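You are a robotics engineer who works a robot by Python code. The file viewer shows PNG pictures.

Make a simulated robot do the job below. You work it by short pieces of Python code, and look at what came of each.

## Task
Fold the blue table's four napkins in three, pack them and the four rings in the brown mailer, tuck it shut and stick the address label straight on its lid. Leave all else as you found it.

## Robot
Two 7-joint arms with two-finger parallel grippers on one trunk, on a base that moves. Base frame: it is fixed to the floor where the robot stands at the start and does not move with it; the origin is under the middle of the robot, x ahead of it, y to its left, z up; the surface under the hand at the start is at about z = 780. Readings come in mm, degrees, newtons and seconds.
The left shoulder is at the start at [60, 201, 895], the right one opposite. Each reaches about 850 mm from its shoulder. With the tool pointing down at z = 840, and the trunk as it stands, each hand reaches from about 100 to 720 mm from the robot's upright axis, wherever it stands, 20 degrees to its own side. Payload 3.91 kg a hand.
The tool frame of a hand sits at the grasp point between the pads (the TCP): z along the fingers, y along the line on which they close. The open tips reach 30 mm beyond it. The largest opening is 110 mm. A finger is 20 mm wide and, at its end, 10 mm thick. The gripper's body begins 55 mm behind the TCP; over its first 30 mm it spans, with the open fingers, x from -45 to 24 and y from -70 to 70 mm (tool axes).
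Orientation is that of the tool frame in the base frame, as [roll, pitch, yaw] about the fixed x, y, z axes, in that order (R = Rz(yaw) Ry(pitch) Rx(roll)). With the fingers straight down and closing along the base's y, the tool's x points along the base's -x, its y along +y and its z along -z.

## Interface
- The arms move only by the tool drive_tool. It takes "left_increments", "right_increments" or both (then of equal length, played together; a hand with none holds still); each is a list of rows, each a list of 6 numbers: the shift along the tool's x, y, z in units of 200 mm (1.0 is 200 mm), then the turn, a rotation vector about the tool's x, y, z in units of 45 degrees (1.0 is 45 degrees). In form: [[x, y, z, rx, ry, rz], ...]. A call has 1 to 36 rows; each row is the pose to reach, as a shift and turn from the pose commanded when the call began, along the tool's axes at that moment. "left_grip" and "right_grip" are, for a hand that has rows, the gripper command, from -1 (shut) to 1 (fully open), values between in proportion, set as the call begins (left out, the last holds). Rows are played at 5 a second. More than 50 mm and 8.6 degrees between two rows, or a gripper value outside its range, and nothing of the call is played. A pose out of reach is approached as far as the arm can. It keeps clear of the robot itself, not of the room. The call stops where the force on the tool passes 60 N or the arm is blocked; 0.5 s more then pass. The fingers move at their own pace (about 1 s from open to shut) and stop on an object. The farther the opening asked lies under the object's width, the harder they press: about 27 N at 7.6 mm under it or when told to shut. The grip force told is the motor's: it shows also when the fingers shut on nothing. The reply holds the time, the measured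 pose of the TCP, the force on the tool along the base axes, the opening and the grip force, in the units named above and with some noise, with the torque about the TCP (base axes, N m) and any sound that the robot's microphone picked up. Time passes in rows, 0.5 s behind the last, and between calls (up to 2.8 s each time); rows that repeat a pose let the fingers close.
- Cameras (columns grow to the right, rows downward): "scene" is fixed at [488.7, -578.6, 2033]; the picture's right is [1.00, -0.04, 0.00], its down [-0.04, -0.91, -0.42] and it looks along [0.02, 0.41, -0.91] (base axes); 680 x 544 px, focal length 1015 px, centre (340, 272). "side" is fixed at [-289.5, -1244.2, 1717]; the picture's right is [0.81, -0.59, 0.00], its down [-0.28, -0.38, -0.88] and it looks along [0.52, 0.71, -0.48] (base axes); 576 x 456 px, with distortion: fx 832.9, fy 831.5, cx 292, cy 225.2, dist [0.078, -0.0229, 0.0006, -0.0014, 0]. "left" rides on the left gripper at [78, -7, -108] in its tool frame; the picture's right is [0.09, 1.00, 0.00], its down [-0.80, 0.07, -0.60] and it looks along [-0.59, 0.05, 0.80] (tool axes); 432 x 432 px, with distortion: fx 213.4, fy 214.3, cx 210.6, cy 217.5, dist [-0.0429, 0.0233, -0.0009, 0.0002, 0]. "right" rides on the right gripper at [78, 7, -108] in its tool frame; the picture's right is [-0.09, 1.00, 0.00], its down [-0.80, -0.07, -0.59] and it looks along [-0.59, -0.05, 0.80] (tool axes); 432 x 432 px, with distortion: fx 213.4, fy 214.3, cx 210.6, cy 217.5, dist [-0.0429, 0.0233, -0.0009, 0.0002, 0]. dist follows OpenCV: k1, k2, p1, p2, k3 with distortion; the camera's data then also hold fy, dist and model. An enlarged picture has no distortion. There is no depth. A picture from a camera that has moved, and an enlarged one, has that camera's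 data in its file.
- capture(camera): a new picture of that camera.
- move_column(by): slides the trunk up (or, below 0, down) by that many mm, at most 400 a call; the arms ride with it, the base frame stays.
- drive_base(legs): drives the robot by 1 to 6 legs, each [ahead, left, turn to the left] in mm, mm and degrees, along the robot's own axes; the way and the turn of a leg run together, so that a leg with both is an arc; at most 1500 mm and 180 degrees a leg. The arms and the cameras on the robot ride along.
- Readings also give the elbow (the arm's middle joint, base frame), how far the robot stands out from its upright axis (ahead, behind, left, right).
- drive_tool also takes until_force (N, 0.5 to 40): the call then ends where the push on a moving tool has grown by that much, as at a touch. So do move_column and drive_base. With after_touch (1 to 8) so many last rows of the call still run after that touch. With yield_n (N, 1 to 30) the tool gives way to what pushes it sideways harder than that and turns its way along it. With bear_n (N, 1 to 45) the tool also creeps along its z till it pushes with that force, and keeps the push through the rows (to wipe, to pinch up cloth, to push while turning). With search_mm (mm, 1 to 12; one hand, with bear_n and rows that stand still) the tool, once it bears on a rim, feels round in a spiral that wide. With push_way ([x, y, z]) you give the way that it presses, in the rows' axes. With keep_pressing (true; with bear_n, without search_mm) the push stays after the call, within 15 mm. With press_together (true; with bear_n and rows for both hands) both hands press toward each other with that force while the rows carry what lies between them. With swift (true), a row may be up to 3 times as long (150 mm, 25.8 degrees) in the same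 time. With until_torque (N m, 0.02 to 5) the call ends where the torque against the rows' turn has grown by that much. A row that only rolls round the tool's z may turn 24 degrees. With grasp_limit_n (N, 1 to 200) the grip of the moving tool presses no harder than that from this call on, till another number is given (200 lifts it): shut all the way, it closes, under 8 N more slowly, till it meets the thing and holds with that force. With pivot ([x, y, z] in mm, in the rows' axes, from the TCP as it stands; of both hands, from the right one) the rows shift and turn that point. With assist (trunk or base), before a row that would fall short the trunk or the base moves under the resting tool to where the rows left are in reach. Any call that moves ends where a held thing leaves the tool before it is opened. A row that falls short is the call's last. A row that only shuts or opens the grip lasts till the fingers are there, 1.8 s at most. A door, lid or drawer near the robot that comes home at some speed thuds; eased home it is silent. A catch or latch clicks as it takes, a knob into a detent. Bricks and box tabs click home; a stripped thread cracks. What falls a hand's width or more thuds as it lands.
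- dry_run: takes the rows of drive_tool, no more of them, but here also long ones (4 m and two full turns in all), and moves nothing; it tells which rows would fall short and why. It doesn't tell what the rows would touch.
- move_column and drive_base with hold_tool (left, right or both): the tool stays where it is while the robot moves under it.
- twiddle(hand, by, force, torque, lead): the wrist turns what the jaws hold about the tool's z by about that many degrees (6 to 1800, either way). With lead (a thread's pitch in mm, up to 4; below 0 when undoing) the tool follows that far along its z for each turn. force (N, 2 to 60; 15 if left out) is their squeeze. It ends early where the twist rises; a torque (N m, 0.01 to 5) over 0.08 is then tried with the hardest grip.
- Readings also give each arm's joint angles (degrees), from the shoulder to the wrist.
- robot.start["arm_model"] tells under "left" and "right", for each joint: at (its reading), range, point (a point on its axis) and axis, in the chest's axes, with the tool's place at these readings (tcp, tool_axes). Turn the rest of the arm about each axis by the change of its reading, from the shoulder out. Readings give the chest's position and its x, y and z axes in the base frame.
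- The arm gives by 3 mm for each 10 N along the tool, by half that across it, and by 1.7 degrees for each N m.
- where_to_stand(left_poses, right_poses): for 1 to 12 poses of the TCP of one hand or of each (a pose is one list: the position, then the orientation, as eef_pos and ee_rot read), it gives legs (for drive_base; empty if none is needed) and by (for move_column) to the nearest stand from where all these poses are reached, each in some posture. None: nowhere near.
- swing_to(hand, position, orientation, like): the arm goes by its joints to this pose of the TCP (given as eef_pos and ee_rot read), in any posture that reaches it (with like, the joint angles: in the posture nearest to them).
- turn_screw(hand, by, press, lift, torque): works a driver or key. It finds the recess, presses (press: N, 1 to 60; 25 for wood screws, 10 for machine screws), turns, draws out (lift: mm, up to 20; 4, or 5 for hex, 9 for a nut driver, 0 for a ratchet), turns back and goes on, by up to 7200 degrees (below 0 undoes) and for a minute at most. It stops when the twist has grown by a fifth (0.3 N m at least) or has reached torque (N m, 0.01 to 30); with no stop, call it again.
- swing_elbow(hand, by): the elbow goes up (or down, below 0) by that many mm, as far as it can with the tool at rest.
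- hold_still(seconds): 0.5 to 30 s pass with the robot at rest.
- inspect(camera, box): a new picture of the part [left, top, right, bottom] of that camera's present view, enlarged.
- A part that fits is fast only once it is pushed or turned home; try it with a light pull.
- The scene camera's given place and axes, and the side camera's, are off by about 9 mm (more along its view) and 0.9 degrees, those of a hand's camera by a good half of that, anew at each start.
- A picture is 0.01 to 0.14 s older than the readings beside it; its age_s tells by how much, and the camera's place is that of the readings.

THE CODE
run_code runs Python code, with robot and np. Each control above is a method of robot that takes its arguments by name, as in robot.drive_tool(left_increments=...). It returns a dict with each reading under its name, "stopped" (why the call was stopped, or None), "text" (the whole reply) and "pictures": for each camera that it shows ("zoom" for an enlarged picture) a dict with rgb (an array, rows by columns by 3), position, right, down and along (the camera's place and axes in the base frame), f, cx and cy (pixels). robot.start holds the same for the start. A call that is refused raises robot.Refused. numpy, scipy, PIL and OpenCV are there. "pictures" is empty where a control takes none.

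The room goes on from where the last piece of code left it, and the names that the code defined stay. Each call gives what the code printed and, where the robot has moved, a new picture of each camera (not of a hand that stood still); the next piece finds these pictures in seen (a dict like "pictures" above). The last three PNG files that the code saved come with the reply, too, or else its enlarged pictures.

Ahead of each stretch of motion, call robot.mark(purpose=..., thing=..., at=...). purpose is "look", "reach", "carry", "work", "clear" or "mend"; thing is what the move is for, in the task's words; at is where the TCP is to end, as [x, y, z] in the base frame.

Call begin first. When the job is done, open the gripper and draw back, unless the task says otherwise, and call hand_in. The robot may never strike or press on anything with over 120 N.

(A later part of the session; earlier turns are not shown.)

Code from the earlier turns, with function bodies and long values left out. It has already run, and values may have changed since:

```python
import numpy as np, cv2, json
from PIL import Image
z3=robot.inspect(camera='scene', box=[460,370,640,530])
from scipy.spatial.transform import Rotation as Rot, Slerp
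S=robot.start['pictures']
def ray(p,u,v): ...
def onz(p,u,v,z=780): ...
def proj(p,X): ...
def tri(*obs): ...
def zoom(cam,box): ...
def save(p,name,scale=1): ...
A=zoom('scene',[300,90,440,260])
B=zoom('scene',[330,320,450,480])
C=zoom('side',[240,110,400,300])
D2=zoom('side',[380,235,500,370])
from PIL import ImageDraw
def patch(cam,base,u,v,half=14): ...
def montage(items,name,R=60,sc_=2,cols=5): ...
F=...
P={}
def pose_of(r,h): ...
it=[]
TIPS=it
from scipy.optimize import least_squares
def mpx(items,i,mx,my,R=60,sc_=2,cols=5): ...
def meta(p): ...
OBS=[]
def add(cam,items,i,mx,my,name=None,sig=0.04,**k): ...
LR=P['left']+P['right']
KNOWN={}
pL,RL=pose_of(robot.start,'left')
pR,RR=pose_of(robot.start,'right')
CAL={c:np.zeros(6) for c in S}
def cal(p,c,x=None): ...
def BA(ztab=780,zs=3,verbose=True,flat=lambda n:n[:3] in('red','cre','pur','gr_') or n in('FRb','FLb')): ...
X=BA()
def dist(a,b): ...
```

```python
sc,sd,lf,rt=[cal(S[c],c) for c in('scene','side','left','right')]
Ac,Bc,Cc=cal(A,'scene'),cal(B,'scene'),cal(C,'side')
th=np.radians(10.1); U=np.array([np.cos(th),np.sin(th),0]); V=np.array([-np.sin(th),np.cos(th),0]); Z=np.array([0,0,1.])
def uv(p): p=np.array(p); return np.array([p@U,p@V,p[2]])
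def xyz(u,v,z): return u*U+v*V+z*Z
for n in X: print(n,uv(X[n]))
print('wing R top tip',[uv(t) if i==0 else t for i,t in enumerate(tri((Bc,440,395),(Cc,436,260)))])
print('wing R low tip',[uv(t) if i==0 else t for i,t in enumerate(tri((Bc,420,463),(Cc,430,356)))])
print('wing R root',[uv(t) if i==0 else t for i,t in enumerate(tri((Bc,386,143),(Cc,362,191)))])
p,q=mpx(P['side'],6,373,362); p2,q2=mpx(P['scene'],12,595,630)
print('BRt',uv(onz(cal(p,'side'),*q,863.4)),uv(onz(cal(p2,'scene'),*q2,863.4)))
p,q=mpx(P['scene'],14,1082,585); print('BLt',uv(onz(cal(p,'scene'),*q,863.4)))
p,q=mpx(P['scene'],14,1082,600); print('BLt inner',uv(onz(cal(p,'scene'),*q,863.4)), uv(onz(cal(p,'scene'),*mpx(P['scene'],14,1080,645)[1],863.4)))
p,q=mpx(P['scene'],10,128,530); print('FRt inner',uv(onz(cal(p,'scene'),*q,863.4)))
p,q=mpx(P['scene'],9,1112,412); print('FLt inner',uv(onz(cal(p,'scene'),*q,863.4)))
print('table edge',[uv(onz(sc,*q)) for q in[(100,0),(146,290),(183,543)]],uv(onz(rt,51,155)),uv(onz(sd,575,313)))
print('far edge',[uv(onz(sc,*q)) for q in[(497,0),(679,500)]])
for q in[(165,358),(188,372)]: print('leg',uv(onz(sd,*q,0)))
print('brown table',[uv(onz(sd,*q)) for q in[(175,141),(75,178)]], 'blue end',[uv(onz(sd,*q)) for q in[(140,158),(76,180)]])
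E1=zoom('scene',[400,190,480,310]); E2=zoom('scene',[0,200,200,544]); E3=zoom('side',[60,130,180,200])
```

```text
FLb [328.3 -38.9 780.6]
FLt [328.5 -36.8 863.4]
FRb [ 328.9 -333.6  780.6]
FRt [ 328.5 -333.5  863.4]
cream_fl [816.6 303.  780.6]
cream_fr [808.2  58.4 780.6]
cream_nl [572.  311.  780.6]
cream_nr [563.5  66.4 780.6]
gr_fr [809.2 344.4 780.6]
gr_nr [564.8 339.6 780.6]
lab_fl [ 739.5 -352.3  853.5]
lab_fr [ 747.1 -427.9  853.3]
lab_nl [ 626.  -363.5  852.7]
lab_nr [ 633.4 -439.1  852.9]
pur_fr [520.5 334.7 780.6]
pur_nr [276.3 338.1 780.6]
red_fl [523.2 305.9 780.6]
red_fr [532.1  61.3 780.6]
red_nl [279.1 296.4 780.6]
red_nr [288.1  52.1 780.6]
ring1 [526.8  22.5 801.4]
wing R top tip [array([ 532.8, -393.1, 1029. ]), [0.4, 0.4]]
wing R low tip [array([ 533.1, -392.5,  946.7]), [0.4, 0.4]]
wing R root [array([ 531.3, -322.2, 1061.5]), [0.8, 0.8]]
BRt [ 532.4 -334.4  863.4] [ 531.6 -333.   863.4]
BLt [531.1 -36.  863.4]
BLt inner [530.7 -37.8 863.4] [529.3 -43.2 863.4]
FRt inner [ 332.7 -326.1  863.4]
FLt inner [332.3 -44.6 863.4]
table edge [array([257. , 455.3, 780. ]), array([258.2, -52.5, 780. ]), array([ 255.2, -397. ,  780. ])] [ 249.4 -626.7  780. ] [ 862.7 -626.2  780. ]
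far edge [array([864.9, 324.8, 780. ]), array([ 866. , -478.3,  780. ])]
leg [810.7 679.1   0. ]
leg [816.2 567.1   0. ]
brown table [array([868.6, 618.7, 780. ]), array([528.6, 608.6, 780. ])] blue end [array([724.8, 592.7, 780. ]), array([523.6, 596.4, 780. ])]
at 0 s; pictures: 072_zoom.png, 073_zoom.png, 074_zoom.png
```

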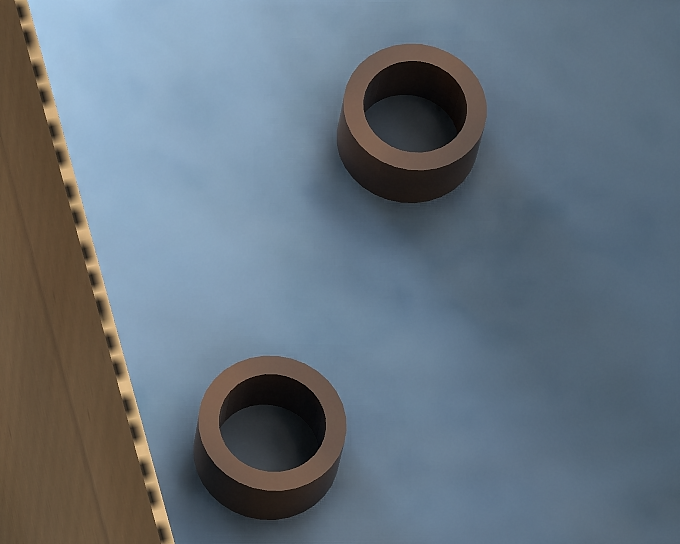

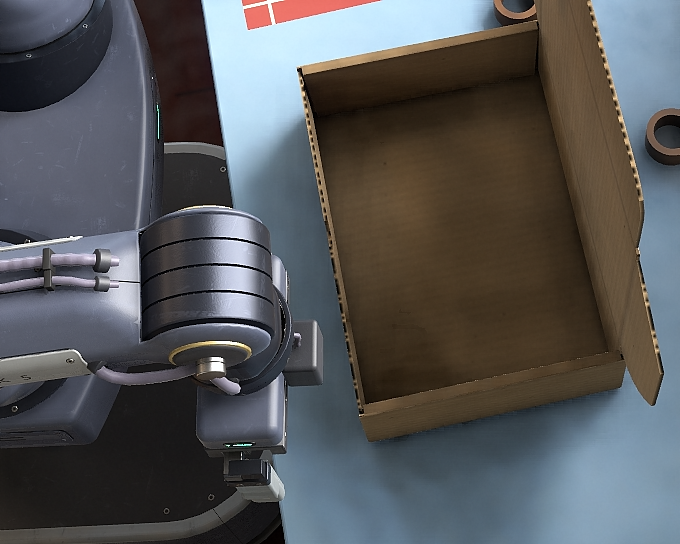

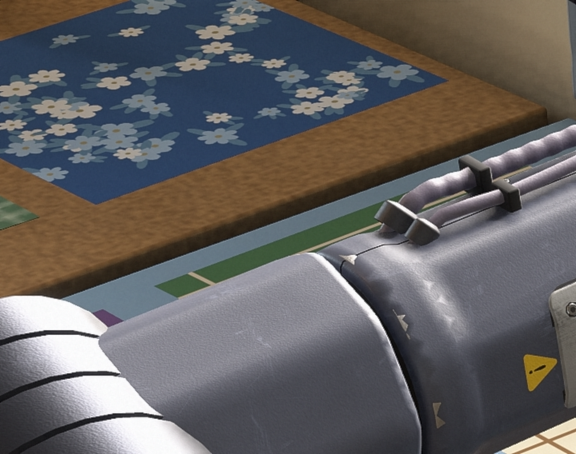

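```python
E1c=cal(E1,'scene'); D2c=cal(D2,'side')
for zt in(803,805):
    print(zt,'ring2',uv(onz(E1c,415,106,zt)),'bot',uv(onz(E1c,411,202,780))-uv(onz(E1c,415,170,zt)),'dia',np.linalg.norm(onz(E1c,343,106,zt)-onz(E1c,487,106,zt)))
    print('ring3',uv(onz(E1c,272,422,zt)),'ring4',uv(onz(D2c,350,362,zt)),'ring1',uv(onz(cal(P['scene'][8][1],'scene'),*mpx(P['scene'],8,862,361)[1],zt)))
for q in[(133,93),(161,104)]: print('leg foot',uv(onz(rt,*q,0)))
for z in (150,200,250,300):
    print(z,'base rt',[onz(rt,*q,z)[:2] for q in[(218,5),(228,40),(250,55),(335,46),(375,3)]],'scene',[onz(sc,*q,z)[:2] for q in[(110,290),(140,293),(100,540),(170,520)]])
for z in (600,650,700,750): print(z,'trunk',[onz(sc,*q,z)[:2] for q in[(103,280),(88,215),(50,480),(80,400)]])
print('dispenser top',[uv(onz(cal(z3['pictures']['zoom'],'scene'),*q,852)) for q in[(160,143),(432,58),(565,362),(285,455)]])
print('bar',[uv(onz(cal(z3['pictures']['zoom'],'scene'),*q,851)) for q in[(140,176),(160,170),(268,436),(247,441)]])
G1=zoom('side',[0,200,160,456]); G2=zoom('right',[0,0,216,216]); G3=zoom('scene',[0,0,200,300])
```

```text
803 ring2 [696.2 -39.8 803. ] bot [  1.6   0.5 -23. ] dia 44.08211830911675
ring3 [ 626.7 -133.1  803. ] ring4 [ 594.1 -535.5  803. ] ring1 [527.   21.9 803. ]
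805 ring2 [695.7 -40.8 805. ] bot [  2.1   1.5 -25. ] dia 44.010997503653606
ring3 [ 626.3 -133.9  805. ] ring4 [ 591.7 -536.9  805. ] ring1 [526.8  20.8 805. ]
leg foot [ 215.4 -698.3    0. ]
leg foot [ 293.6 -589.3    0. ]
150 base rt [array([  96.3, -239.9]), array([ 189.5, -209.4]), array([ 239.9, -128.7]), array([239.7, 184.1]), array([141.7, 285.2])] scene [array([ 77.2, 280.7]), array([138.3, 271.7]), array([  85. , -219.7]), array([ 211.6, -188.7])]
200 base rt [array([ 104. , -242.2]), array([ 192.6, -213.3]), array([ 240.4, -136.6]), array([240.2, 160.4]), array([147.1, 256.5])] scene [array([ 88.1, 258.1]), array([147.6, 249.3]), array([  95.7, -229.1]), array([ 219. , -198.9])]
250 base rt [array([ 111.7, -244.5]), array([ 195.6, -217.1]), array([ 240.9, -144.5]), array([240.7, 136.7]), array([152.6, 227.7])] scene [array([ 99. , 235.4]), array([156.9, 226.9]), array([ 106.4, -238.5]), array([ 226.3, -209.2])]
300 base rt [array([ 119.5, -246.8]), array([ 198.6, -221. ]), array([ 241.4, -152.4]), array([241.2, 113.1]), array([158., 199.])] scene [array([109.9, 212.8]), array([166.2, 204.5]), array([ 117.1, -248. ]), array([ 233.7, -219.4])]
600 trunk [array([163.6,  94.5]), array([133.3, 210.4]), array([ 105.5, -217.1]), array([140.4, -99.5])]
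650 trunk [array([174.9,  71.3]), array([145.7, 183.2]), array([ 118.8, -229.6]), array([ 152.6, -116. ])]
700 trunk [array([186.2,  48. ]), array([158. , 155.9]), array([ 132.1, -242. ]), array([ 164.7, -132.5])]
750 trunk [array([197.6,  24.8]), array([170.4, 128.6]), array([ 145.5, -254.4]), array([ 176.8, -149. ])]
dispenser top [array([ 659.4, -339.3,  852. ]), array([ 764.8, -329.8,  852. ]), array([ 775.3, -445.8,  852. ]), array([ 670.1, -455.7,  852. ])]
bar [array([ 649.2, -349.2,  851. ]), array([ 656.8, -348.6,  851. ]), array([ 666.6, -448. ,  851. ]), array([ 659. , -448.1,  851. ])]
at 0 s; pictures: 075_zoom.png, 076_zoom.png, 077_zoom.png
```

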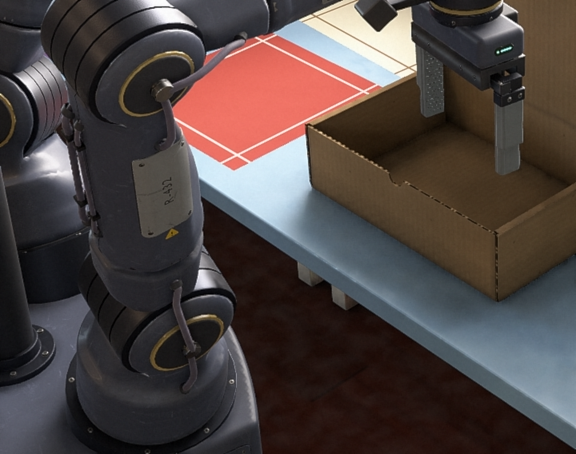

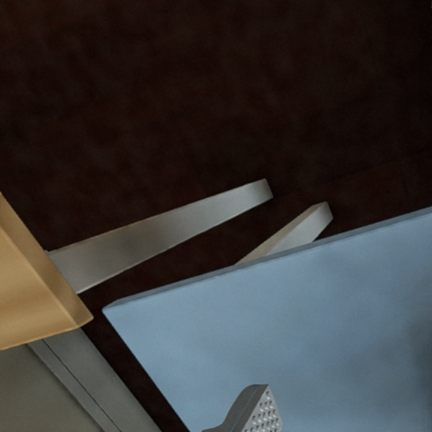

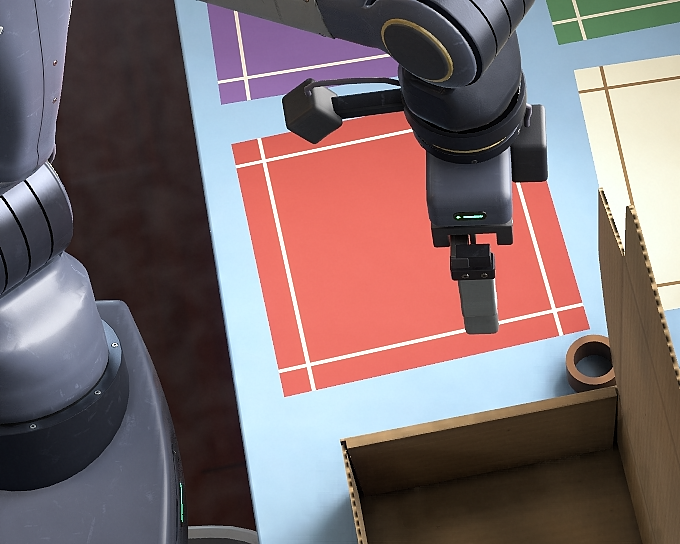

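```python
H1=cal(zoom('scene',[140,0,340,200]),'scene'); H2=cal(zoom('side',[180,100,310,310]),'side'); H3=cal(zoom('scene',[60,320,240,544]),'scene')
def overlay(p,segs,name,scale=1.5,col=(0,255,0),labels=[]):
    im=Image.fromarray(p['rgb']).resize((int(p['rgb'].shape[1]*scale),int(p['rgb'].shape[0]*scale)),Image.LANCZOS); d=ImageDraw.Draw(im)
    for s in segs:
        d.line([tuple((proj(p,a)+.5)*scale) for a in s],fill=col)
    for t,a in labels: d.text(tuple((proj(p,a)+.5)*scale),t,fill=(255,255,0))
    im.save(name)
def toolgrid(p0,R0):
    T=lambda x,y,z:p0+R0@np.array([x,y,z])
    segs=[[T(x,0,30),T(x,0,-260)] for x in(-50,0,50,100)]+[[T(-50,0,z),T(100,0,z)] for z in range(-250,50,50)]
    return segs,[(str(z),T(100,0,z)) for z in range(-250,50,50)]
s,l=toolgrid(pL,RL); overlay(H1,s,'o1.png',labels=l)
s,l=toolgrid(pR,RR); overlay(H2,s,'o2.png',2,labels=l); overlay(H3,s,'o3.png',labels=l)
```

```text
at 0 s; pictures: o1.png, o2.png, o3.png
```

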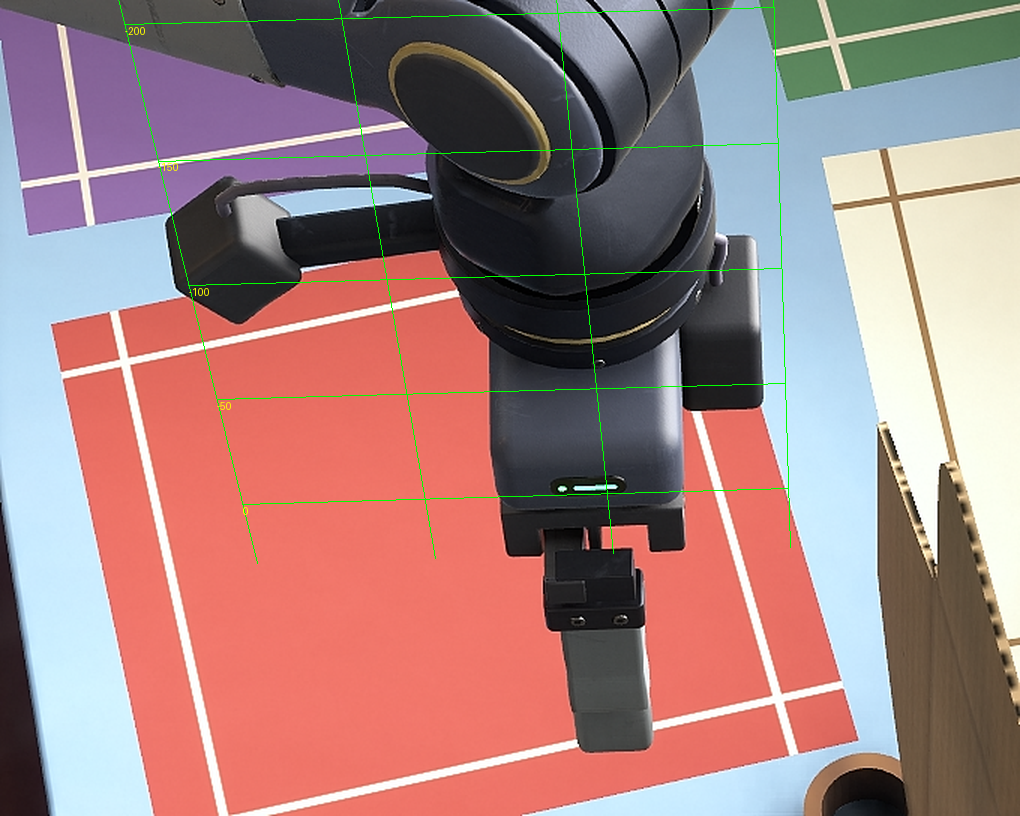

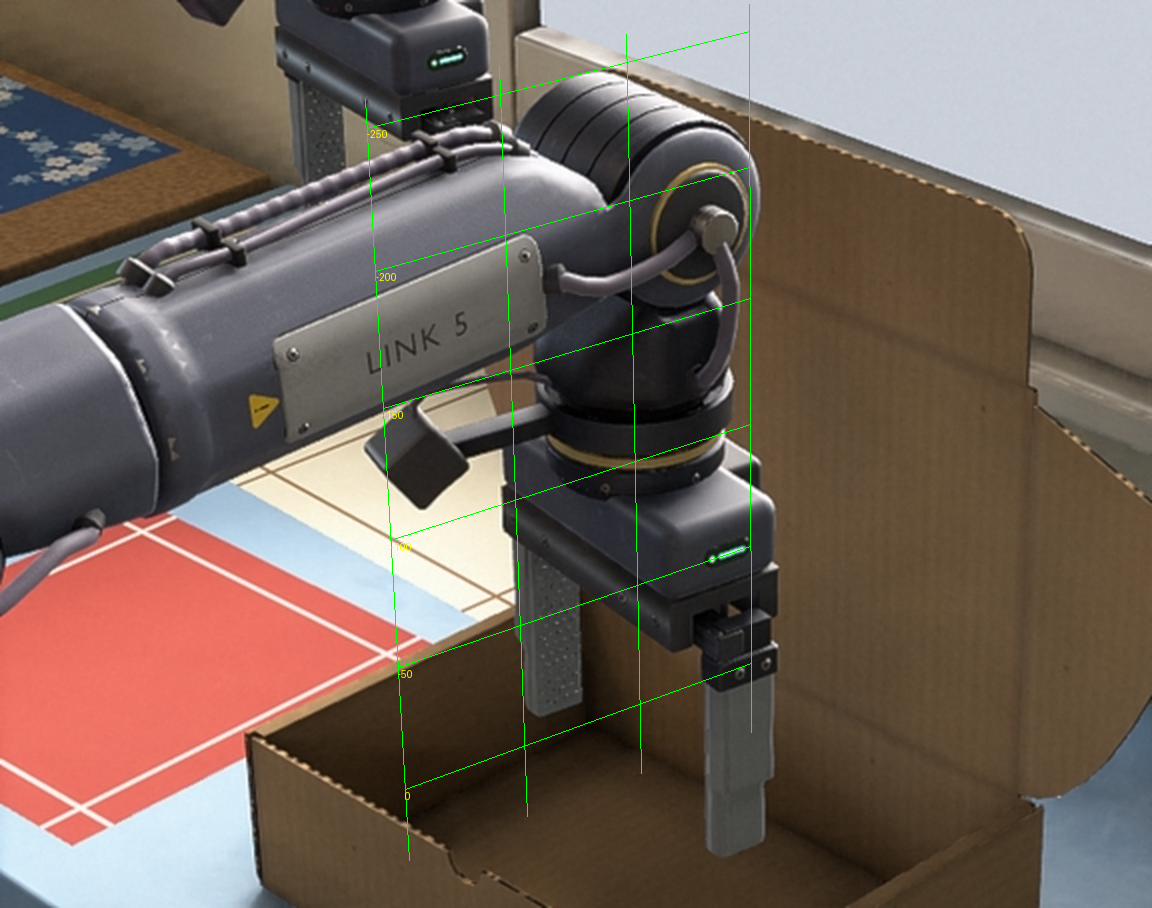

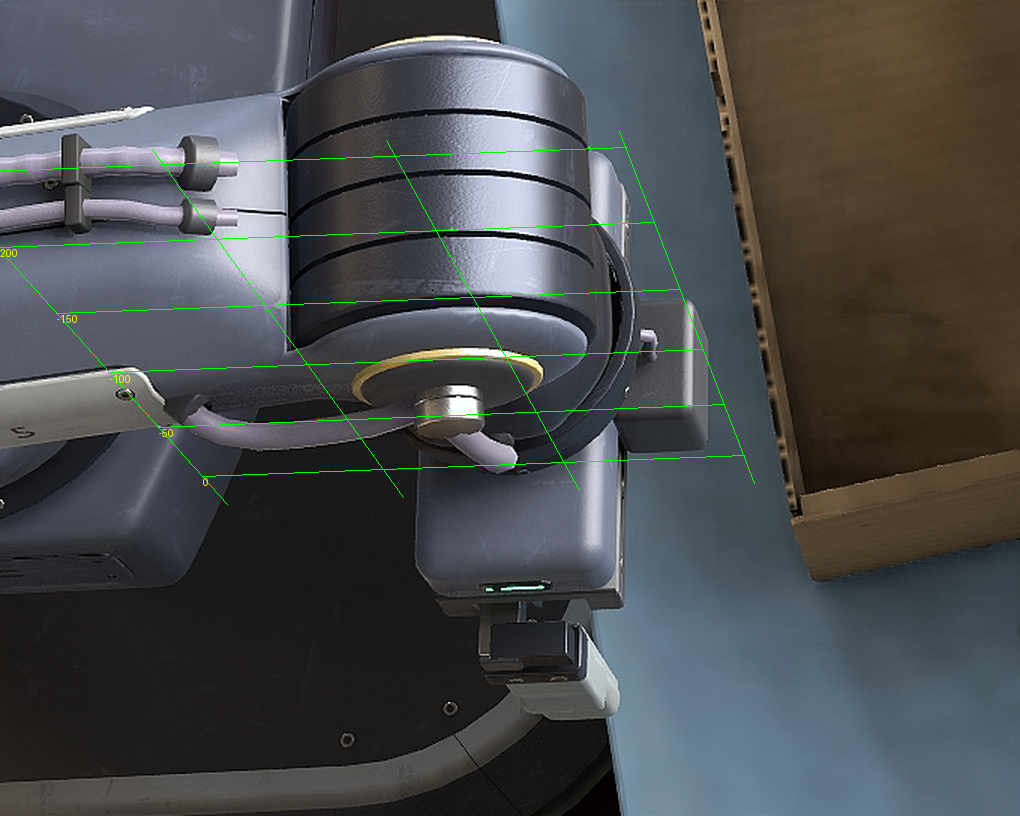

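```python
from scipy.interpolate import PchipInterpolator, CubicHermiteSpline
ST={'r':robot.start,'cmd':{h:pose_of(robot.start,h) for h in('left','right')},'D':np.zeros(3)}
def Rz(a): return Rot.from_euler('z',a,degrees=True).as_matrix()
def rotv(ax,a): return Rot.from_rotvec(np.array(ax,float)/np.linalg.norm(ax)*a,degrees=True).as_matrix()
# my working frame is the table frame (u,v,z); D is the base's drift: told = Rz(D2)*true + D01
def told(p,R=None):
    D=ST['D']; M=Rz(D[2])@Rz(10.1); q=M@np.array(p,float)+np.array([D[0],D[1],0])
    return q if R is None else (q,M@R)
def true(p,R=None):
    D=ST['D']; M=Rz(D[2])@Rz(10.1); q=M.T@(np.array(p,float)-np.array([D[0],D[1],0]))
    return q if R is None else (q,M.T@R)
def camT(p,c,D=None):
    q=cal(p,c); D=(ST['D'] if D is None else D) if c in('left','right') else np.zeros(3)
    M=Rz(D[2])@Rz(10.1); q['position']=M.T@(q['position']-np.array([D[0],D[1],0]))
    for k in('right','down','along'): q[k]=M.T@q[k]
    return q
def now(h): return true(*pose_of(ST['r'],h))
def cmd(h): return true(*ST['cmd'][h])
def sync(*hs):
    for h in hs or('left','right'): ST['cmd'][h]=pose_of(ST['r'],h)
def down(yaw=0):  # fingers down; yaw 0: camera toward the robot, closing along v
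    return Rz(yaw)@np.diag([-1.,1,-1])
def report(r):
    ST['r']=r
    print('t',r['time_s'],'stopped',r['stopped'],'base',r.get('robot x, y, heading'),'chest z',r['chest position'][2])
    for h in('left','right'):
        p,R=now(h); print(' ',h,p,'z-ax',np.round(R[:,2],2).tolist(),'F',true(r[h+'_contact_force'])-true([0,0,0]),'open',r[h+'_opening'],'grip',r[h+'_finger_force'],'elb',true(r[h+'_elbow']).round(0),'q',np.round(r[h+'_joint angles']).astype(int).tolist())
    known=('time_s','left_','right_','trunk tr','robot x','stands','chest','at ')
    for l in r['text'].split('\n'):
        if l.strip() and not l.startswith(known): print('  >',l)
def traj(W,v=200,w=38,n=None,hold=0):
    hs=list(W); K=len(W[hs[0]]); Q={}
    for h in hs:
        p0,R0=cmd(h); q=[np.zeros(6)]
        for p,R in W[h]:
            rv=Rot.from_matrix(R0.T@R).as_rotvec(degrees=True); a=np.linalg.norm(rv)
            if a>90:
                alt=rv*(1-360/a)
                if np.linalg.norm(alt-q[-1][3:])<np.linalg.norm(rv-q[-1][3:]): rv=alt
            q.append(np.r_[np.array(p,float)-p0,rv])
        Q[h]=np.array(q)
    dt=np.max([np.maximum(np.linalg.norm(np.diff(Q[h][:,:3],axis=0),axis=1)/v,np.linalg.norm(np.diff(Q[h][:,3:],axis=0),axis=1)/w) for h in hs],axis=0)
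    dt=np.maximum(dt,0.05); dt[0]+=.15; dt[-1]+=.2
    t=np.r_[0,np.cumsum(dt)]; Sp={}
    for h in hs:
        d=PchipInterpolator(t,Q[h]).derivative()(t); 
        d[0]=.4*(Q[h][1]-Q[h][0])/dt[0]; d[-1]=.2*(Q[h][-1]-Q[h][-2])/dt[-1]; Sp[h]=CubicHermiteSpline(t,Q[h],d)
    N=n or max(1,int(np.ceil(t[-1]/.2)))
    while True:
        Y={h:Sp[h](np.linspace(0,t[-1],N+1)) for h in hs}
        if all(np.linalg.norm(np.diff(y[:,:3],axis=0),axis=1).max()<48.5 and np.linalg.norm(np.diff(y[:,3:],axis=0),axis=1).max()<8.4 for y in Y.values()): break
        N+=1
    out={}
    for h in hs:
        p0,R0=cmd(h); out[h]=[(p0+y[:3],R0@Rot.from_rotvec(y[3:],degrees=True).as_matrix()) for y in Y[h][1:]]; out[h]+=[out[h][-1]]*hold
    return out
def rows(h,poses):
    p0,R0=cmd(h)
    return [np.r_[R0.T@(p-p0)/200,Rot.from_matrix(R0.T@R).as_rotvec(degrees=True)/45].tolist() for p,R in poses]
def gcmd(mm): return float(np.clip(mm/55-1,-1,1))
def play(T,lg=None,rg=None,dry=False,quiet=False,**kw):
    N=len(next(iter(T.values())))
    if dry:
        k=int(np.ceil(N/36)); r=robot.dry_run(**{h+'_increments':rows(h,T[h][::-1][::k][::-1]) for h in T}); print(N,'rows:',r['text']); return r
    parts=int(np.ceil(N/36)); idx=np.linspace(0,N,parts+1).round().astype(int)
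    for a,b in zip(idx[:-1],idx[1:]):
        args={h+'_increments':rows(h,T[h][a:b]) for h in T}
        if lg is not None and 'left' in T: args['left_grip']=gcmd(lg)
        if rg is not None and 'right' in T: args['right_grip']=gcmd(rg)
        r=robot.drive_tool(**args,**kw); ST['r']=r
        for h in T: ST['cmd'][h]=told(*T[h][b-1])
        if r['stopped']: sync(*T); break
    if not quiet: report(r)
    return r
def go(left=None,right=None,v=200,w=38,n=None,hold=0,**kw):
    W={h:x for h,x in(('left',left),('right',right)) if x is not None}
    return play(traj(W,v,w,n,hold),**kw)
def mark(purpose,thing,at): robot.mark(purpose=purpose,thing=thing,at=[round(float(x),1) for x in told(at)])
def base_pose():
    x,y,a=ST['r']['robot x, y, heading']; p=true([x,y,0]); return np.array([p[0],p[1],a-10.1-ST['D'][2]])
def leg_to(u,v,a=0):
    b=base_pose(); da=a-b[2]; d=Rz(-b[2]-da/2)@np.array([u-b[0],v-b[1],0]); s=np.sinc(np.radians(da)/2/np.pi)
    return [float(d[0]/s),float(d[1]/s),float(da)]
MAP={n:uv(X[n]) for n in X}
print(leg_to(45,240,0))
mark('reach','red napkin',[310,270,815])
r=robot.drive_base(legs=[leg_to(45,240,0)]); report(r); sync(); print(base_pose())
```

```text
[23.998341281459055, 240.81647947624032, 10.2]
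t 2.1 stopped None base [1.9, 241.1, 10.2] chest z 894.8
  left [ 485.   301.8 1078.9] z-ax [-0.0, -0.0, -1.0] F [ 0.1 -0.  -0.2] open 110.0 grip 0.1 elb [ 225.  460. 1210.] q [-36, 27, -3, 60, -16, 104, 31]
  right [ 378.9  -55.5 1031.6] z-ax [-0.0, 0.0, -1.0] F [ 0.1 -0.  -0.2] open 110.0 grip 0.1 elb [  67.  -79. 1210.] q [-1, -6, 4, 93, -20, 95, 4]
[ 44.2 237.    0.1]
at 2 s; pictures: scene, right, left, side
```

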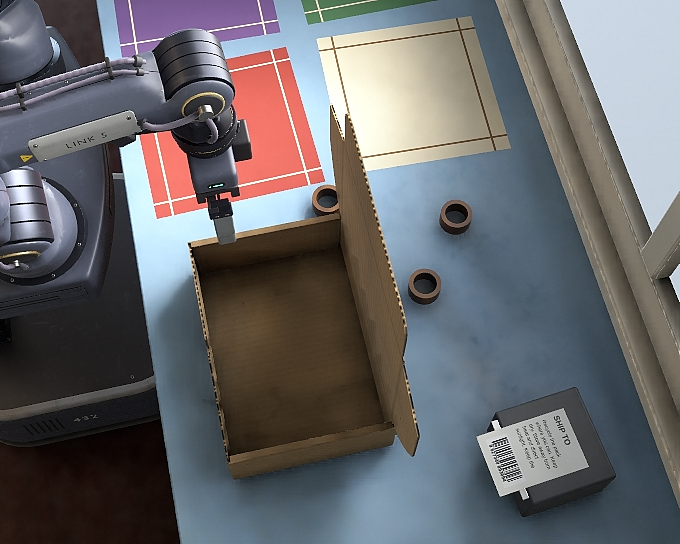

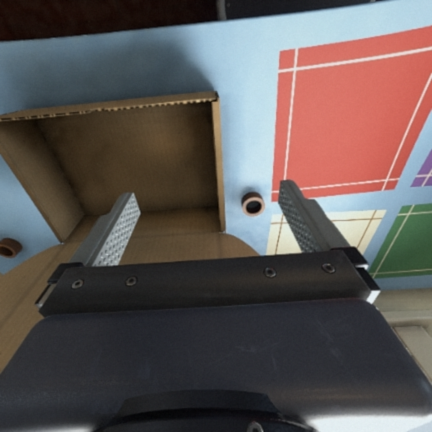

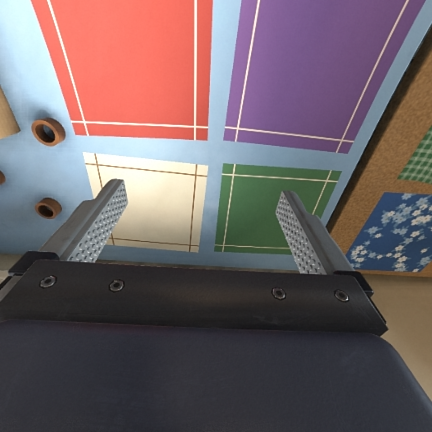

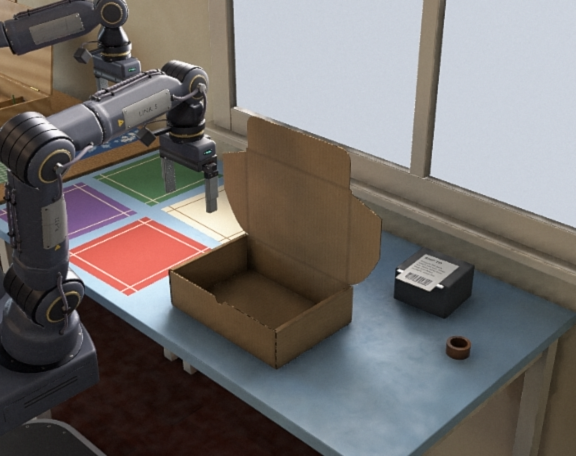

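```python
from scipy.ndimage import gaussian_filter1d
def projN(p,Xs):
    X_=np.asarray(Xs,float)-p['position']; c=np.stack([X_@p['right'],X_@p['down'],X_@p['along']],-1)
    x,y=c[...,0]/c[...,2],c[...,1]/c[...,2]
    if p.get('dist') is not None:
        k1,k2,p1,p2,k3=p['dist']; r2=x*x+y*y; s=1+k1*r2+k2*r2*r2
        x,y=x*s+2*p1*x*y+p2*(r2+2*x*x), y*s+p1*(r2+2*y*y)+2*p2*x*y
    return np.stack([p['f']*x+p['cx'],p.get('fy',p['f'])*y+p['cy']],-1)
def sample(p,G):
    q=projN(p,G).astype(np.float32); return cv2.remap(p['rgb'],q[...,0],q[...,1],cv2.INTER_CUBIC)
CUR={}
def refresh():
    for c in('scene','side','left','right'): CUR[c]=robot.capture(camera=c)['pictures'][c]
def zoomT(cam,pts,pad=4,raw=False):
    b=camT(CUR[cam],cam); q=projN(b,np.array(pts,float)); H,W=b['rgb'].shape[:2]
    l,t=np.maximum(q.min(0)-pad,0); r_,b_=np.minimum(q.max(0)+pad,[W,H])
    p=zoom(cam,[int(l),int(t),int(np.ceil(r_)),int(np.ceil(b_))])
    return p if raw else camT(p,cam)
def find_corner(cam,c,a,b,L=11,S_=7):
    # c predicted corner, a,b unit directions of the two edges leaving it
    praw=zoomT(cam,[c+i*22*a+j*22*b for i in(-1,1) for j in(-1,1)],raw=True); p=camT(praw,cam); c=c.copy(); sc_=[]
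    for it in range(2):
        sc_=[]
        for e,nrm in((a,b),(b,a)):
            s=np.arange(-S_,S_,.1); t=np.arange(3,L+3,.25)
            I=sample(p,c+t[:,None,None]*e+s[None,:,None]*nrm).astype(float).mean(0)
            g=np.linalg.norm(gaussian_filter1d(I,4,axis=0,order=1),axis=1); k=g.argmax(); c=c+s[k]*nrm; sc_.append(g[k])
    return c,praw,proj(p,c),min(sc_)
NAP={}
for n,ang in(('red',2.2),('cream',-1.9),('pur',-.8),('gr',1.1)):
    a=Rz(ang)@[1,0,0]; b=Rz(ang)@[0,1,0]; c=MAP[n+'_nr']
    NAP[n]={'nr':(c,a,b),'fr':(c+244.5*a,-a,b),'nl':(c+244.5*b,a,-b),'fl':(c+244.5*(a+b),-a,-b)}
refresh(); NEW=[]; items=[]
for cam in('scene','side','left','right'):
    b_=camT(CUR[cam],cam)
    for n in NAP:
        for k,(c,a,b) in NAP[n].items():
            q=proj(b_,c); H,W=b_['rgb'].shape[:2]
            if not(4<q[0]<W-4 and 4<q[1]<H-4): continue
            c2,praw,px,s=find_corner(cam,c,a,b)
            NEW.append((cam,meta(praw),px,n+'_'+k)); items.append((f'{cam} {n}_{k}',praw,px)); print(len(NEW)-1,cam,n,k,(c2-c)[:2],round(s,1))
montage(items,'m1.png',R=30,cols=10)
K1=camT(zoom('side',[200,100,400,380]),'side'); save(K1,'k1.png',2)
```

```text
0 scene red nr [-0.1 -0. ] 18.9
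1 scene red fr [-0.3 -0.2] 18.5
2 scene red nl [7.3 2.2] 0.4
3 scene red fl [ 0.3 -0.1] 17.3
4 scene cream nr [-1.2  4.6] 0.1
5 scene cream fr [0.4 0.1] 6.0
6 scene cream nl [ 0.4 -0. ] 9.4
7 scene cream fl [0.5 0.2] 5.6
8 scene pur nr [-0.  -0.2] 6.7
9 scene pur fr [-0.1 -0.5] 9.4
10 scene gr nr [ 0.  -0.3] 12.3
11 side red nr [-0.2 -0.7] 17.5
12 side red fr [-0.8  2.8] 8.3
13 side red nl [  6.4 -10.6] 0.3
14 side red fl [ 0.9 -2.7] 14.0
15 side cream nr [0.3 6.7] 4.2
16 side cream fr [-3.8  7.8] 0.1
17 side cream nl [ 0.9 -2.8] 8.1
18 side cream fl [7.4 8. ] 0.1
19 side pur nr [-0.9 -5.3] 5.0
20 side pur fr [ 0.7 -3.2] 8.5
21 side pur fl [ 2.2 -3.6] 6.2
22 side gr nr [ 0.6 -3.3] 10.4
23 side gr fr [ 0.3 -4.3] 5.0
24 side gr nl [ 1.8 -3.7] 7.0
25 side gr fl [-12.4  -4.5] 0.7
26 left red fr [1.8 1.4] 18.4
27 left red fl [ 1.9 -0.1] 18.4
28 left cream nr [2.2 1.5] 6.9
29 left cream fr [0.5 3.5] 3.0
30 left cream nl [1.7 0.1] 9.2
31 left cream fl [0.6 1. ] 5.9
32 left pur fr [ 1.3 -0.4] 9.8
33 left pur fl [ 1.2 -0.5] 7.2
34 left gr nr [ 1.2 -0.2] 13.6
35 left gr fr [0.2 0.6] 6.1
36 left gr nl [ 0.9 -0.3] 9.3
37 left gr fl [-0.1  4.2] 2.8
38 right red nr [ 1.  -1.6] 17.5
39 right red fr [-0.1 -2.7] 17.0
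40 right red fl [ 0.7 -4.5] 14.3
41 right cream nr [ 0.4 -2.7] 4.9
42 right cream fr [-2.3  3.4] 0.1
43 right cream nl [ 0.4 -4.6] 8.2
44 right cream fl [12.5  5.2] 0.1
45 right pur fr [ 0.3 -5.1] 8.5
46 right gr nr [ 0.1 -5.2] 11.1
47 right gr fr [-0.7  0.2] 0.1
at 2 s; pictures: m1.png, k1.png
```

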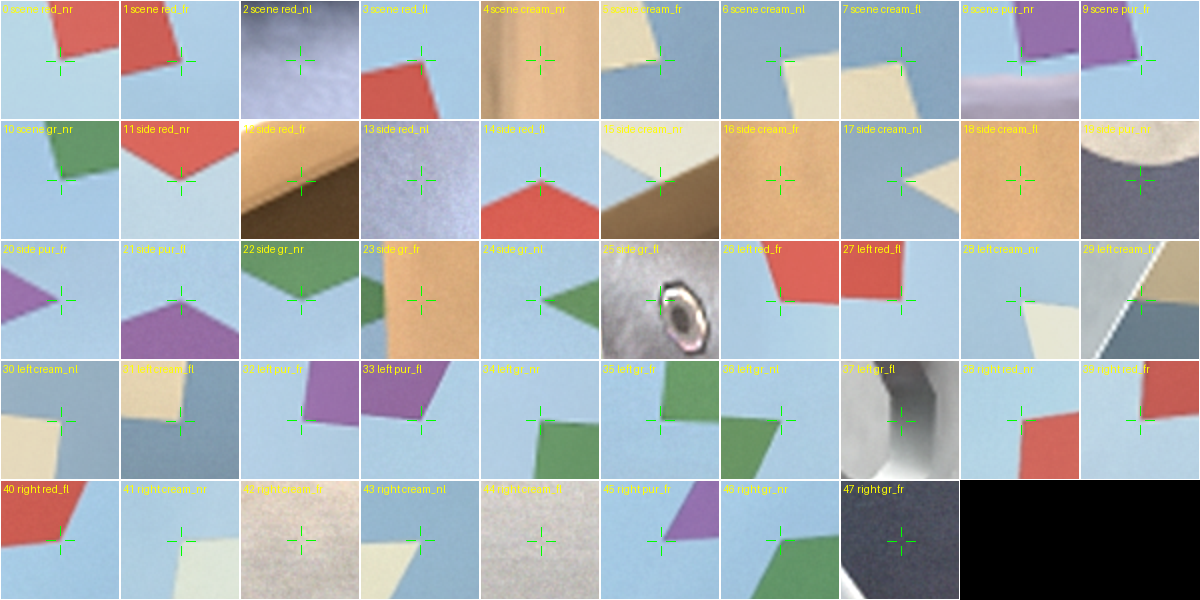

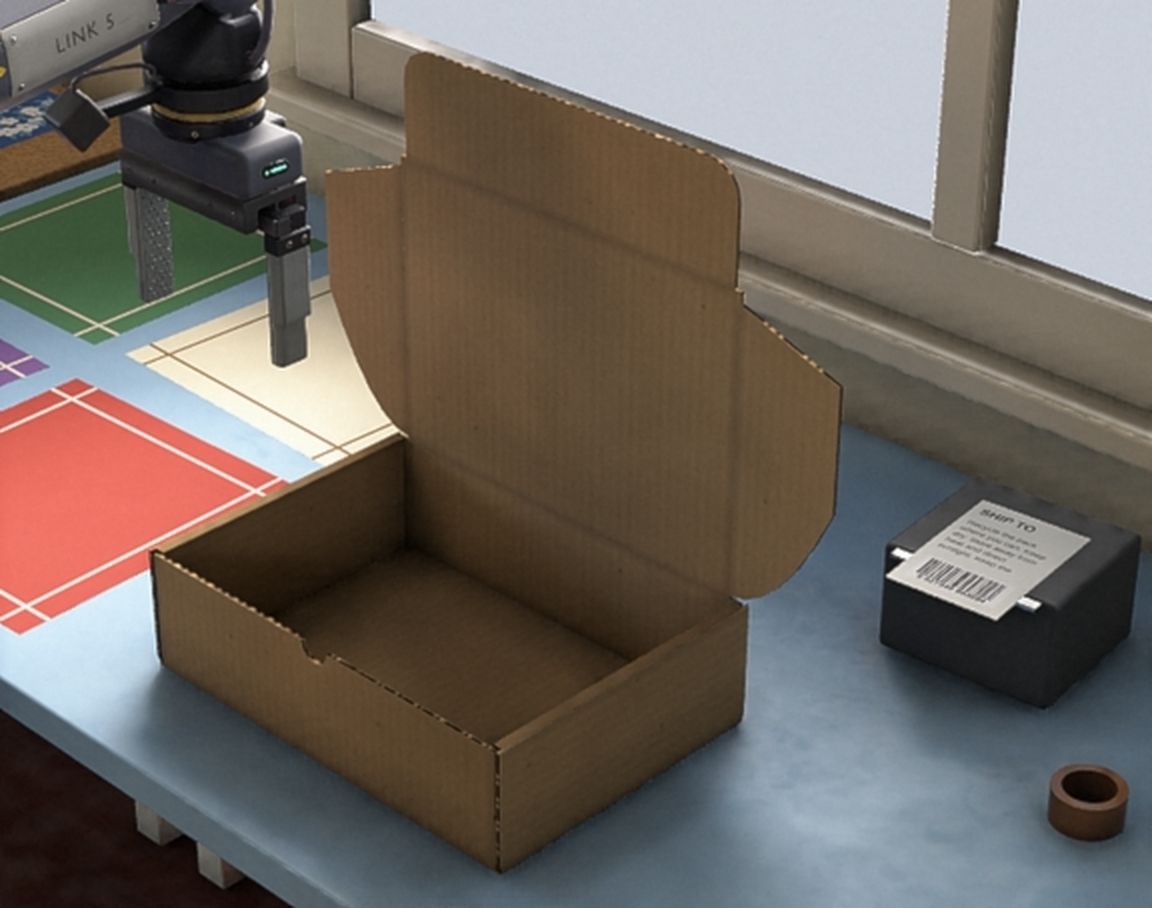

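```python
OB=[o+(0,) for o in OBS]
for i in [0,1,3,5,6,7,8,9,10,11,14,17,20,21,22,24,26,27,28,30,31,32,33,34,35,36,38,39,40,41,43,45,46]:
    c,m,px,n=NEW[i]; OB.append((c,m,px,n,0.02 if c in('scene','side') else 0.07,1 if c in('left','right') else 0))
KN={n:(p,0) for n,p in KNOWN.items()}
DR={0:np.zeros(3),1:np.zeros(3)}; ZT=[780,3]
def BA2(verbose=True,flat=lambda n:n[:3] in('red','cre','pur','gr_') or n in('FRb','FLb')):
    names=sorted({o[3] for o in OB if o[3] not in KN}); cams=list(S); stands=sorted({o[5] for o in OB}-{0})
    X0=[]
    for n in names:
        ob=[(cal(o[1],o[0]),*o[2]) for o in OB if o[3]==n]
        X0.append(tri(*ob)[0] if len(ob)>1 and not flat(n) else onz(*ob[0]))
    rays=[ray(o[1],*o[2]) for o in OB]; Ms=np.array([np.array([o[1]['right'],o[1]['down'],o[1]['along']]).T for o in OB])
    O=np.array([r[0] for r in rays]); dc=np.array([M.T@r[1] for M,r in zip(Ms,rays)]); sig=np.array([o[4] for o in OB]); ci=np.array([cams.index(o[0]) for o in OB]); ns=len(stands)
    def res(x):
        C=x[:24].reshape(4,6); Rc=Rot.from_rotvec(C[:,3:],degrees=True).as_matrix(); zt=x[24]
        D={0:np.zeros(3)}; D.update({s:x[25+3*i:28+3*i] for i,s in enumerate(stands)}); RD={s:Rz(d[2]) for s,d in D.items()}
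        X=dict(zip(names,x[25+3*ns:].reshape(-1,3)))
        for n,(p,s) in KN.items(): X[n]=RD[s].T@(p-np.r_[D[s][:2],0])
        Pt=np.array([RD[o[5]]@X[o[3]]+np.r_[D[o[5]][:2],0] for o in OB])
        e=np.einsum('nji,nj->ni',Rc[ci],np.einsum('nji,nj->ni',Ms,Pt-O)-C[ci,:3]); e/=np.linalg.norm(e,axis=1)[:,None]
        r=list((np.degrees(e-dc)/sig[:,None]).ravel())
        for i,c in enumerate(cams): r+=list(C[i]/(np.array([5,5,9,.55,.55,.55])*(1 if c in('scene','side') else .6)))
        r.append((zt-ZT[0])/ZT[1])
        for s in stands: r+=list(D[s]/[8,8,.8])
        r+=[(X[n][2]-zt-.8)/.3 for n in names if flat(n)]
        return np.array(r)
    x0=np.r_[np.ravel([CAL[c] for c in cams]),ZT[0],np.ravel([DR.get(s,np.zeros(3)) for s in stands]),np.ravel(X0)]
    s=least_squares(res,x0,loss='soft_l1',f_scale=2)
    for i,c in enumerate(cams): CAL[c]=s.x[6*i:6*i+6]
    for i,k in enumerate(stands): DR[k]=s.x[25+3*i:28+3*i]
    MAP.update({n:uv(p) for n,p in zip(names,s.x[25+3*ns:].reshape(-1,3))})
    if verbose:
        print({c:np.round(v,2).tolist() for c,v in CAL.items()},'zt',s.x[24].round(1),'cost',round(s.cost,1),{k:np.round(v,2).tolist() for k,v in DR.items()})
        rr=np.linalg.norm(s.fun[:3*len(OB)].reshape(-1,3),axis=1); print([(o[0],o[3],round(float(e),1)) for o,e in zip(OB,rr) if e>2])
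BA2(); ST['D']=DR[1]
for n in sorted(MAP): print(n,MAP[n])
def napframe(n):
    c=MAP[n+'_nr']; a=MAP[n+'_fr']-c; ang=np.degrees(np.arctan2(a[1],a[0])); return c,Rz(ang)@[1,0,0],Rz(ang)@[0,1,0],ang
c,a,b,ang=napframe('red'); print(ang)
Rp=down(ang-90); print(Rp)
PL=c+24*a+(244.5-27)*b; PR=c+24*a+27*b
up=lambda p,z:np.array([p[0],p[1],z])
go(left=[(up(PL,900),Rp),(up(PL,825),Rp)],right=[(up(PR,900),Rp),(up(PR,825),Rp)],dry=True)
```

```text
{'scene': [1.32, -7.61, -7.1, 0.33, 0.5, -0.09], 'right': [1.52, -3.02, -5.47, 0.14, 0.67, 0.19], 'left': [4.9, -2.91, 2.53, 0.12, -0.29, 0.41], 'side': [-0.49, 1.81, -1.72, -0.04, -0.28, -0.29]} zt 779.0 cost 16.3 {0: [0.0, 0.0, 0.0], 1: [1.86, -1.14, 0.15]}
[('scene', 'Ltip', 2.1)]
FLb [328.7 -37.5 779.8]
FLt [328.1 -37.  863.4]
FRb [ 328.9 -333.3  779.8]
FRt [ 328.3 -333.5  863.6]
cream_fl [816.8 301.  779.8]
cream_fr [808.1  56.9 779.8]
cream_nl [572.6 309.8 779.8]
cream_nr [563.8  65.4 779.8]
gr_fr [809.7 342.3 779.8]
gr_nl [561.7 582.7 779.8]
gr_nr [565.5 338.3 779.8]
lab_fl [ 737.9 -353.7  855.4]
lab_fr [ 745.3 -429.2  855.4]
lab_nl [ 624.8 -364.6  854.1]
lab_nr [ 632.  -440.1  854.5]
pur_fl [526.1 577.8 779.8]
pur_fr [521.4 333.4 779.8]
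pur_nr [277.  337.9 779.8]
red_fl [524.1 304.8 779.8]
red_fr [532.2  60.6 779.8]
red_nl [279.8 296.4 779.8]
red_nr [288.   52.3 779.8]
ring1 [526.7  21.5 801.4]
1.950263344338393
[[-0.  1.  0.]
 [ 1.  0.  0.]
 [ 0.  0. -1.]]
19 rows: every row is in reach
at 2 s; pictures: scene, side
```

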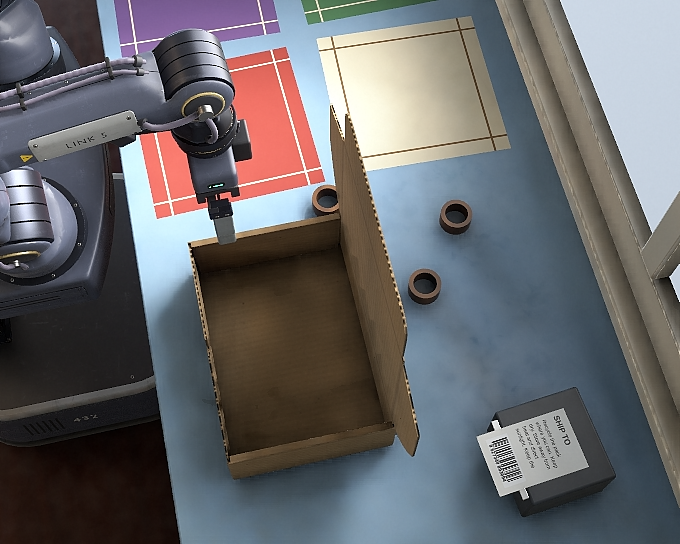

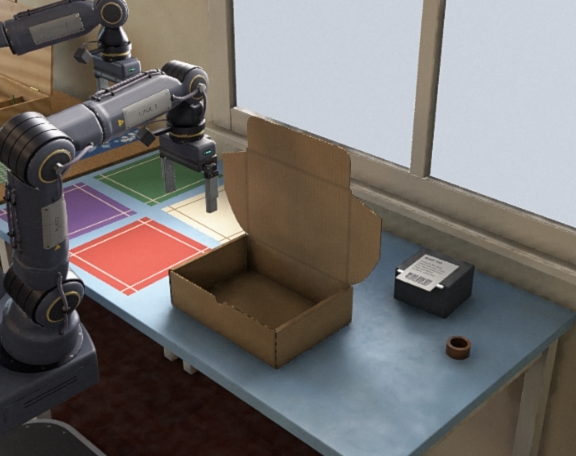

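```python
PL=c+24*a+(244.5-24)*b; PR=c+24*a+38*b
mark('reach','red napkin',up(PL,818))
r=go(left=[(up(PL+[15,0,0],890),down(ang-75)),(up(PL,818),Rp)],right=[(up(PR+[5,-10,0],900),down(ang-75)),(up(PR,818),Rp)],lg=40,rg=40)
def look(cam,pts,name=None,pad=4,scale=1):
    CUR[cam]=robot.capture(camera=cam)['pictures'][cam]
    p=zoomT(cam,pts,pad)
    if name: save(p,name,scale)
    return p
def around(h,rad=45):
    p,R=now(h); t=p+R[:,2]*25
    return [t+R@np.array([i*rad*.6,j*rad,k*rad*.3]) for i in(-1,1) for j in(-1,1) for k in(-1,1)]
def edge_overlay(h,name,pts):
    p=look(h,around(h)); overlay(p,[pts],name,1.5); return p
quad=lambda n:[MAP[n+'_'+k] for k in('nr','fr','fl','nl','nr')]
dense=lambda P_:[P_[i]+(P_[i+1]-P_[i])*t for i in range(len(P_)-1) for t in np.linspace(0,1,30)]
for h in('left','right'):
    p=look(h,around(h)); pts=[q for q in dense(quad('red')) if (q-p['position'])@p['along']>40]
    overlay(p,[[q,q+.5] for q in pts],h+'.png',1.5,col=(0,0,0))
```

```text
t 6.1 stopped None base [1.9, 241.2, 10.2] chest z 894.8
  left [304.2 274.3 818.3] z-ax [-0.0, 0.01, -1.0] F [0.  0.2 0.1] open 40.3 grip 0.0 elb [ 193.  492. 1217.] q [-35, 19, 12, 127, -22, 52, -25]
  right [309.7  91.2 818.2] z-ax [0.0, 0.0, -1.0] F [ 0.1 -0.1 -0.1] open 40.0 grip 0.1 elb [ 125.  -76. 1212.] q [-2, 4, 23, 135, -25, 53, 130]
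  > left joints allow a turn about the tool's z of: [200.0, -250.0]
  > right joints allow a turn about the tool's z of: [40.0, -300.0]
at 6 s; pictures: scene, right, left, side, left.png, right.png
```

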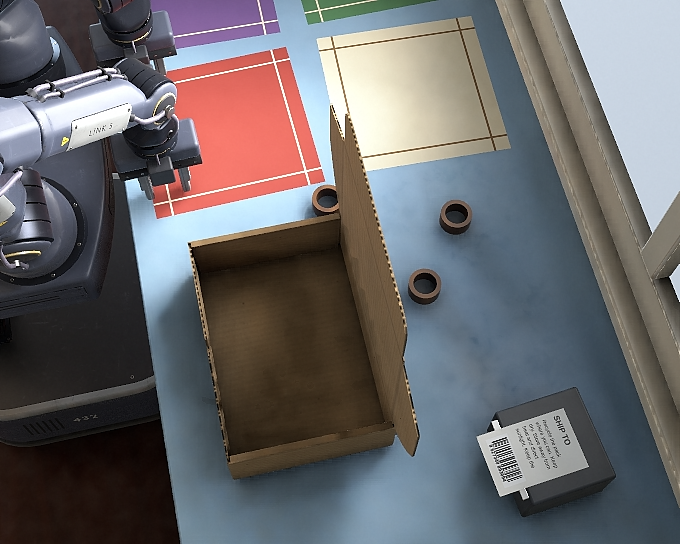

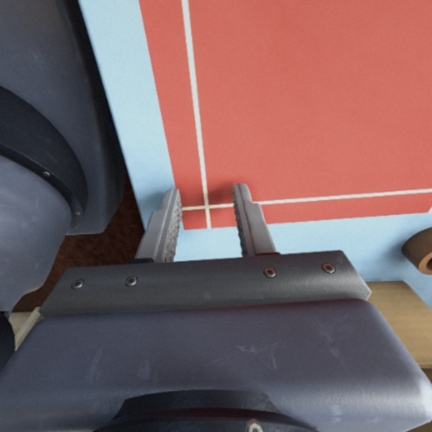

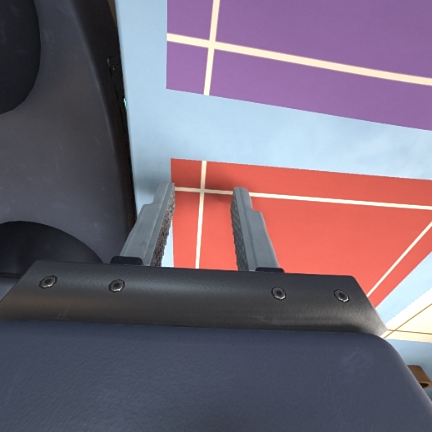

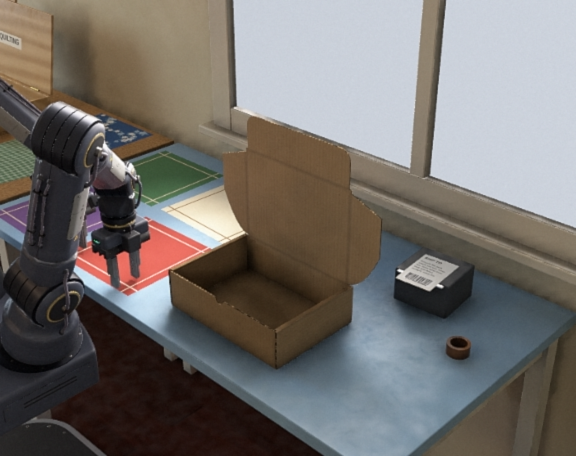

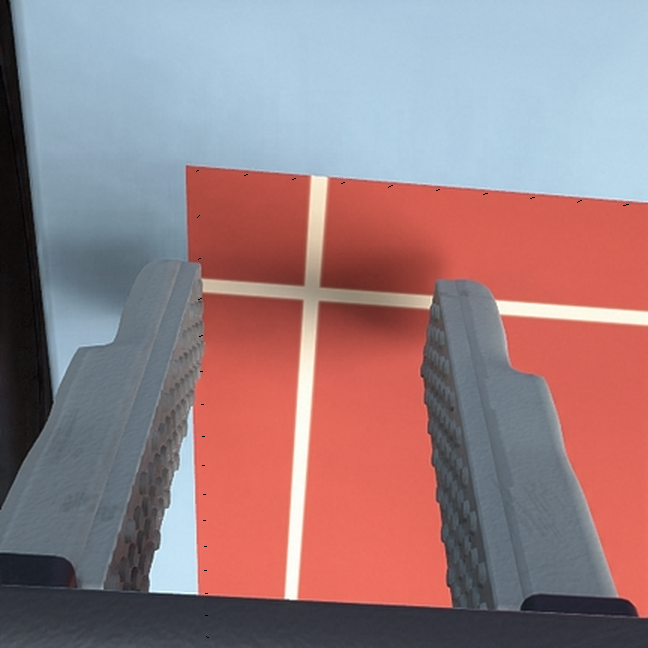

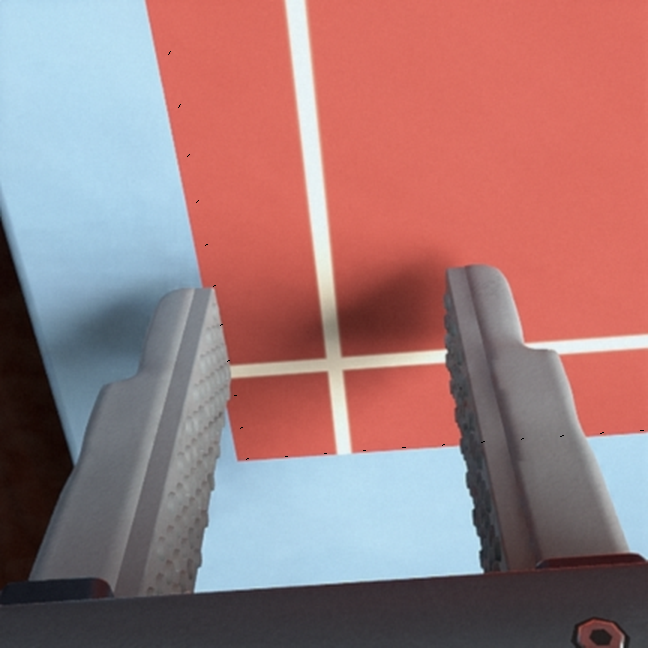

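```python
def still(n,hs=('left','right')): return {h:[cmd(h)]*n for h in hs}
mark('work','red napkin',up(PL,809))
T={h:[(up(cmd(h)[0],z),cmd(h)[1]) for z in(814,812,811,811,811,811)] for h in('left','right')}
r=play(T,bear_n=7)
```

```text
t 7.4 stopped None base [1.9, 241.2, 10.2] chest z 894.6
  left [303.7 274.1 811.1] z-ax [-0.0, 0.0, -1.0] F [0.4 0.6 4.8] open 40.3 grip 0.0 elb [ 197.  489. 1216.] q [-35, 20, 11, 128, -23, 50, -24]
  right [310.1  91.1 811.1] z-ax [0.0, 0.0, -1.0] F [ 0.5 -0.6  5.8] open 40.0 grip 0.1 elb [ 132.  -77. 1211.] q [-2, 5, 23, 136, -26, 51, 132]
  > left joints allow a turn about the tool's z of: [190.0, -250.0]
  > right joints allow a turn about the tool's z of: [40.0, -310.0]
at 7 s; pictures: scene, right, left, side
```

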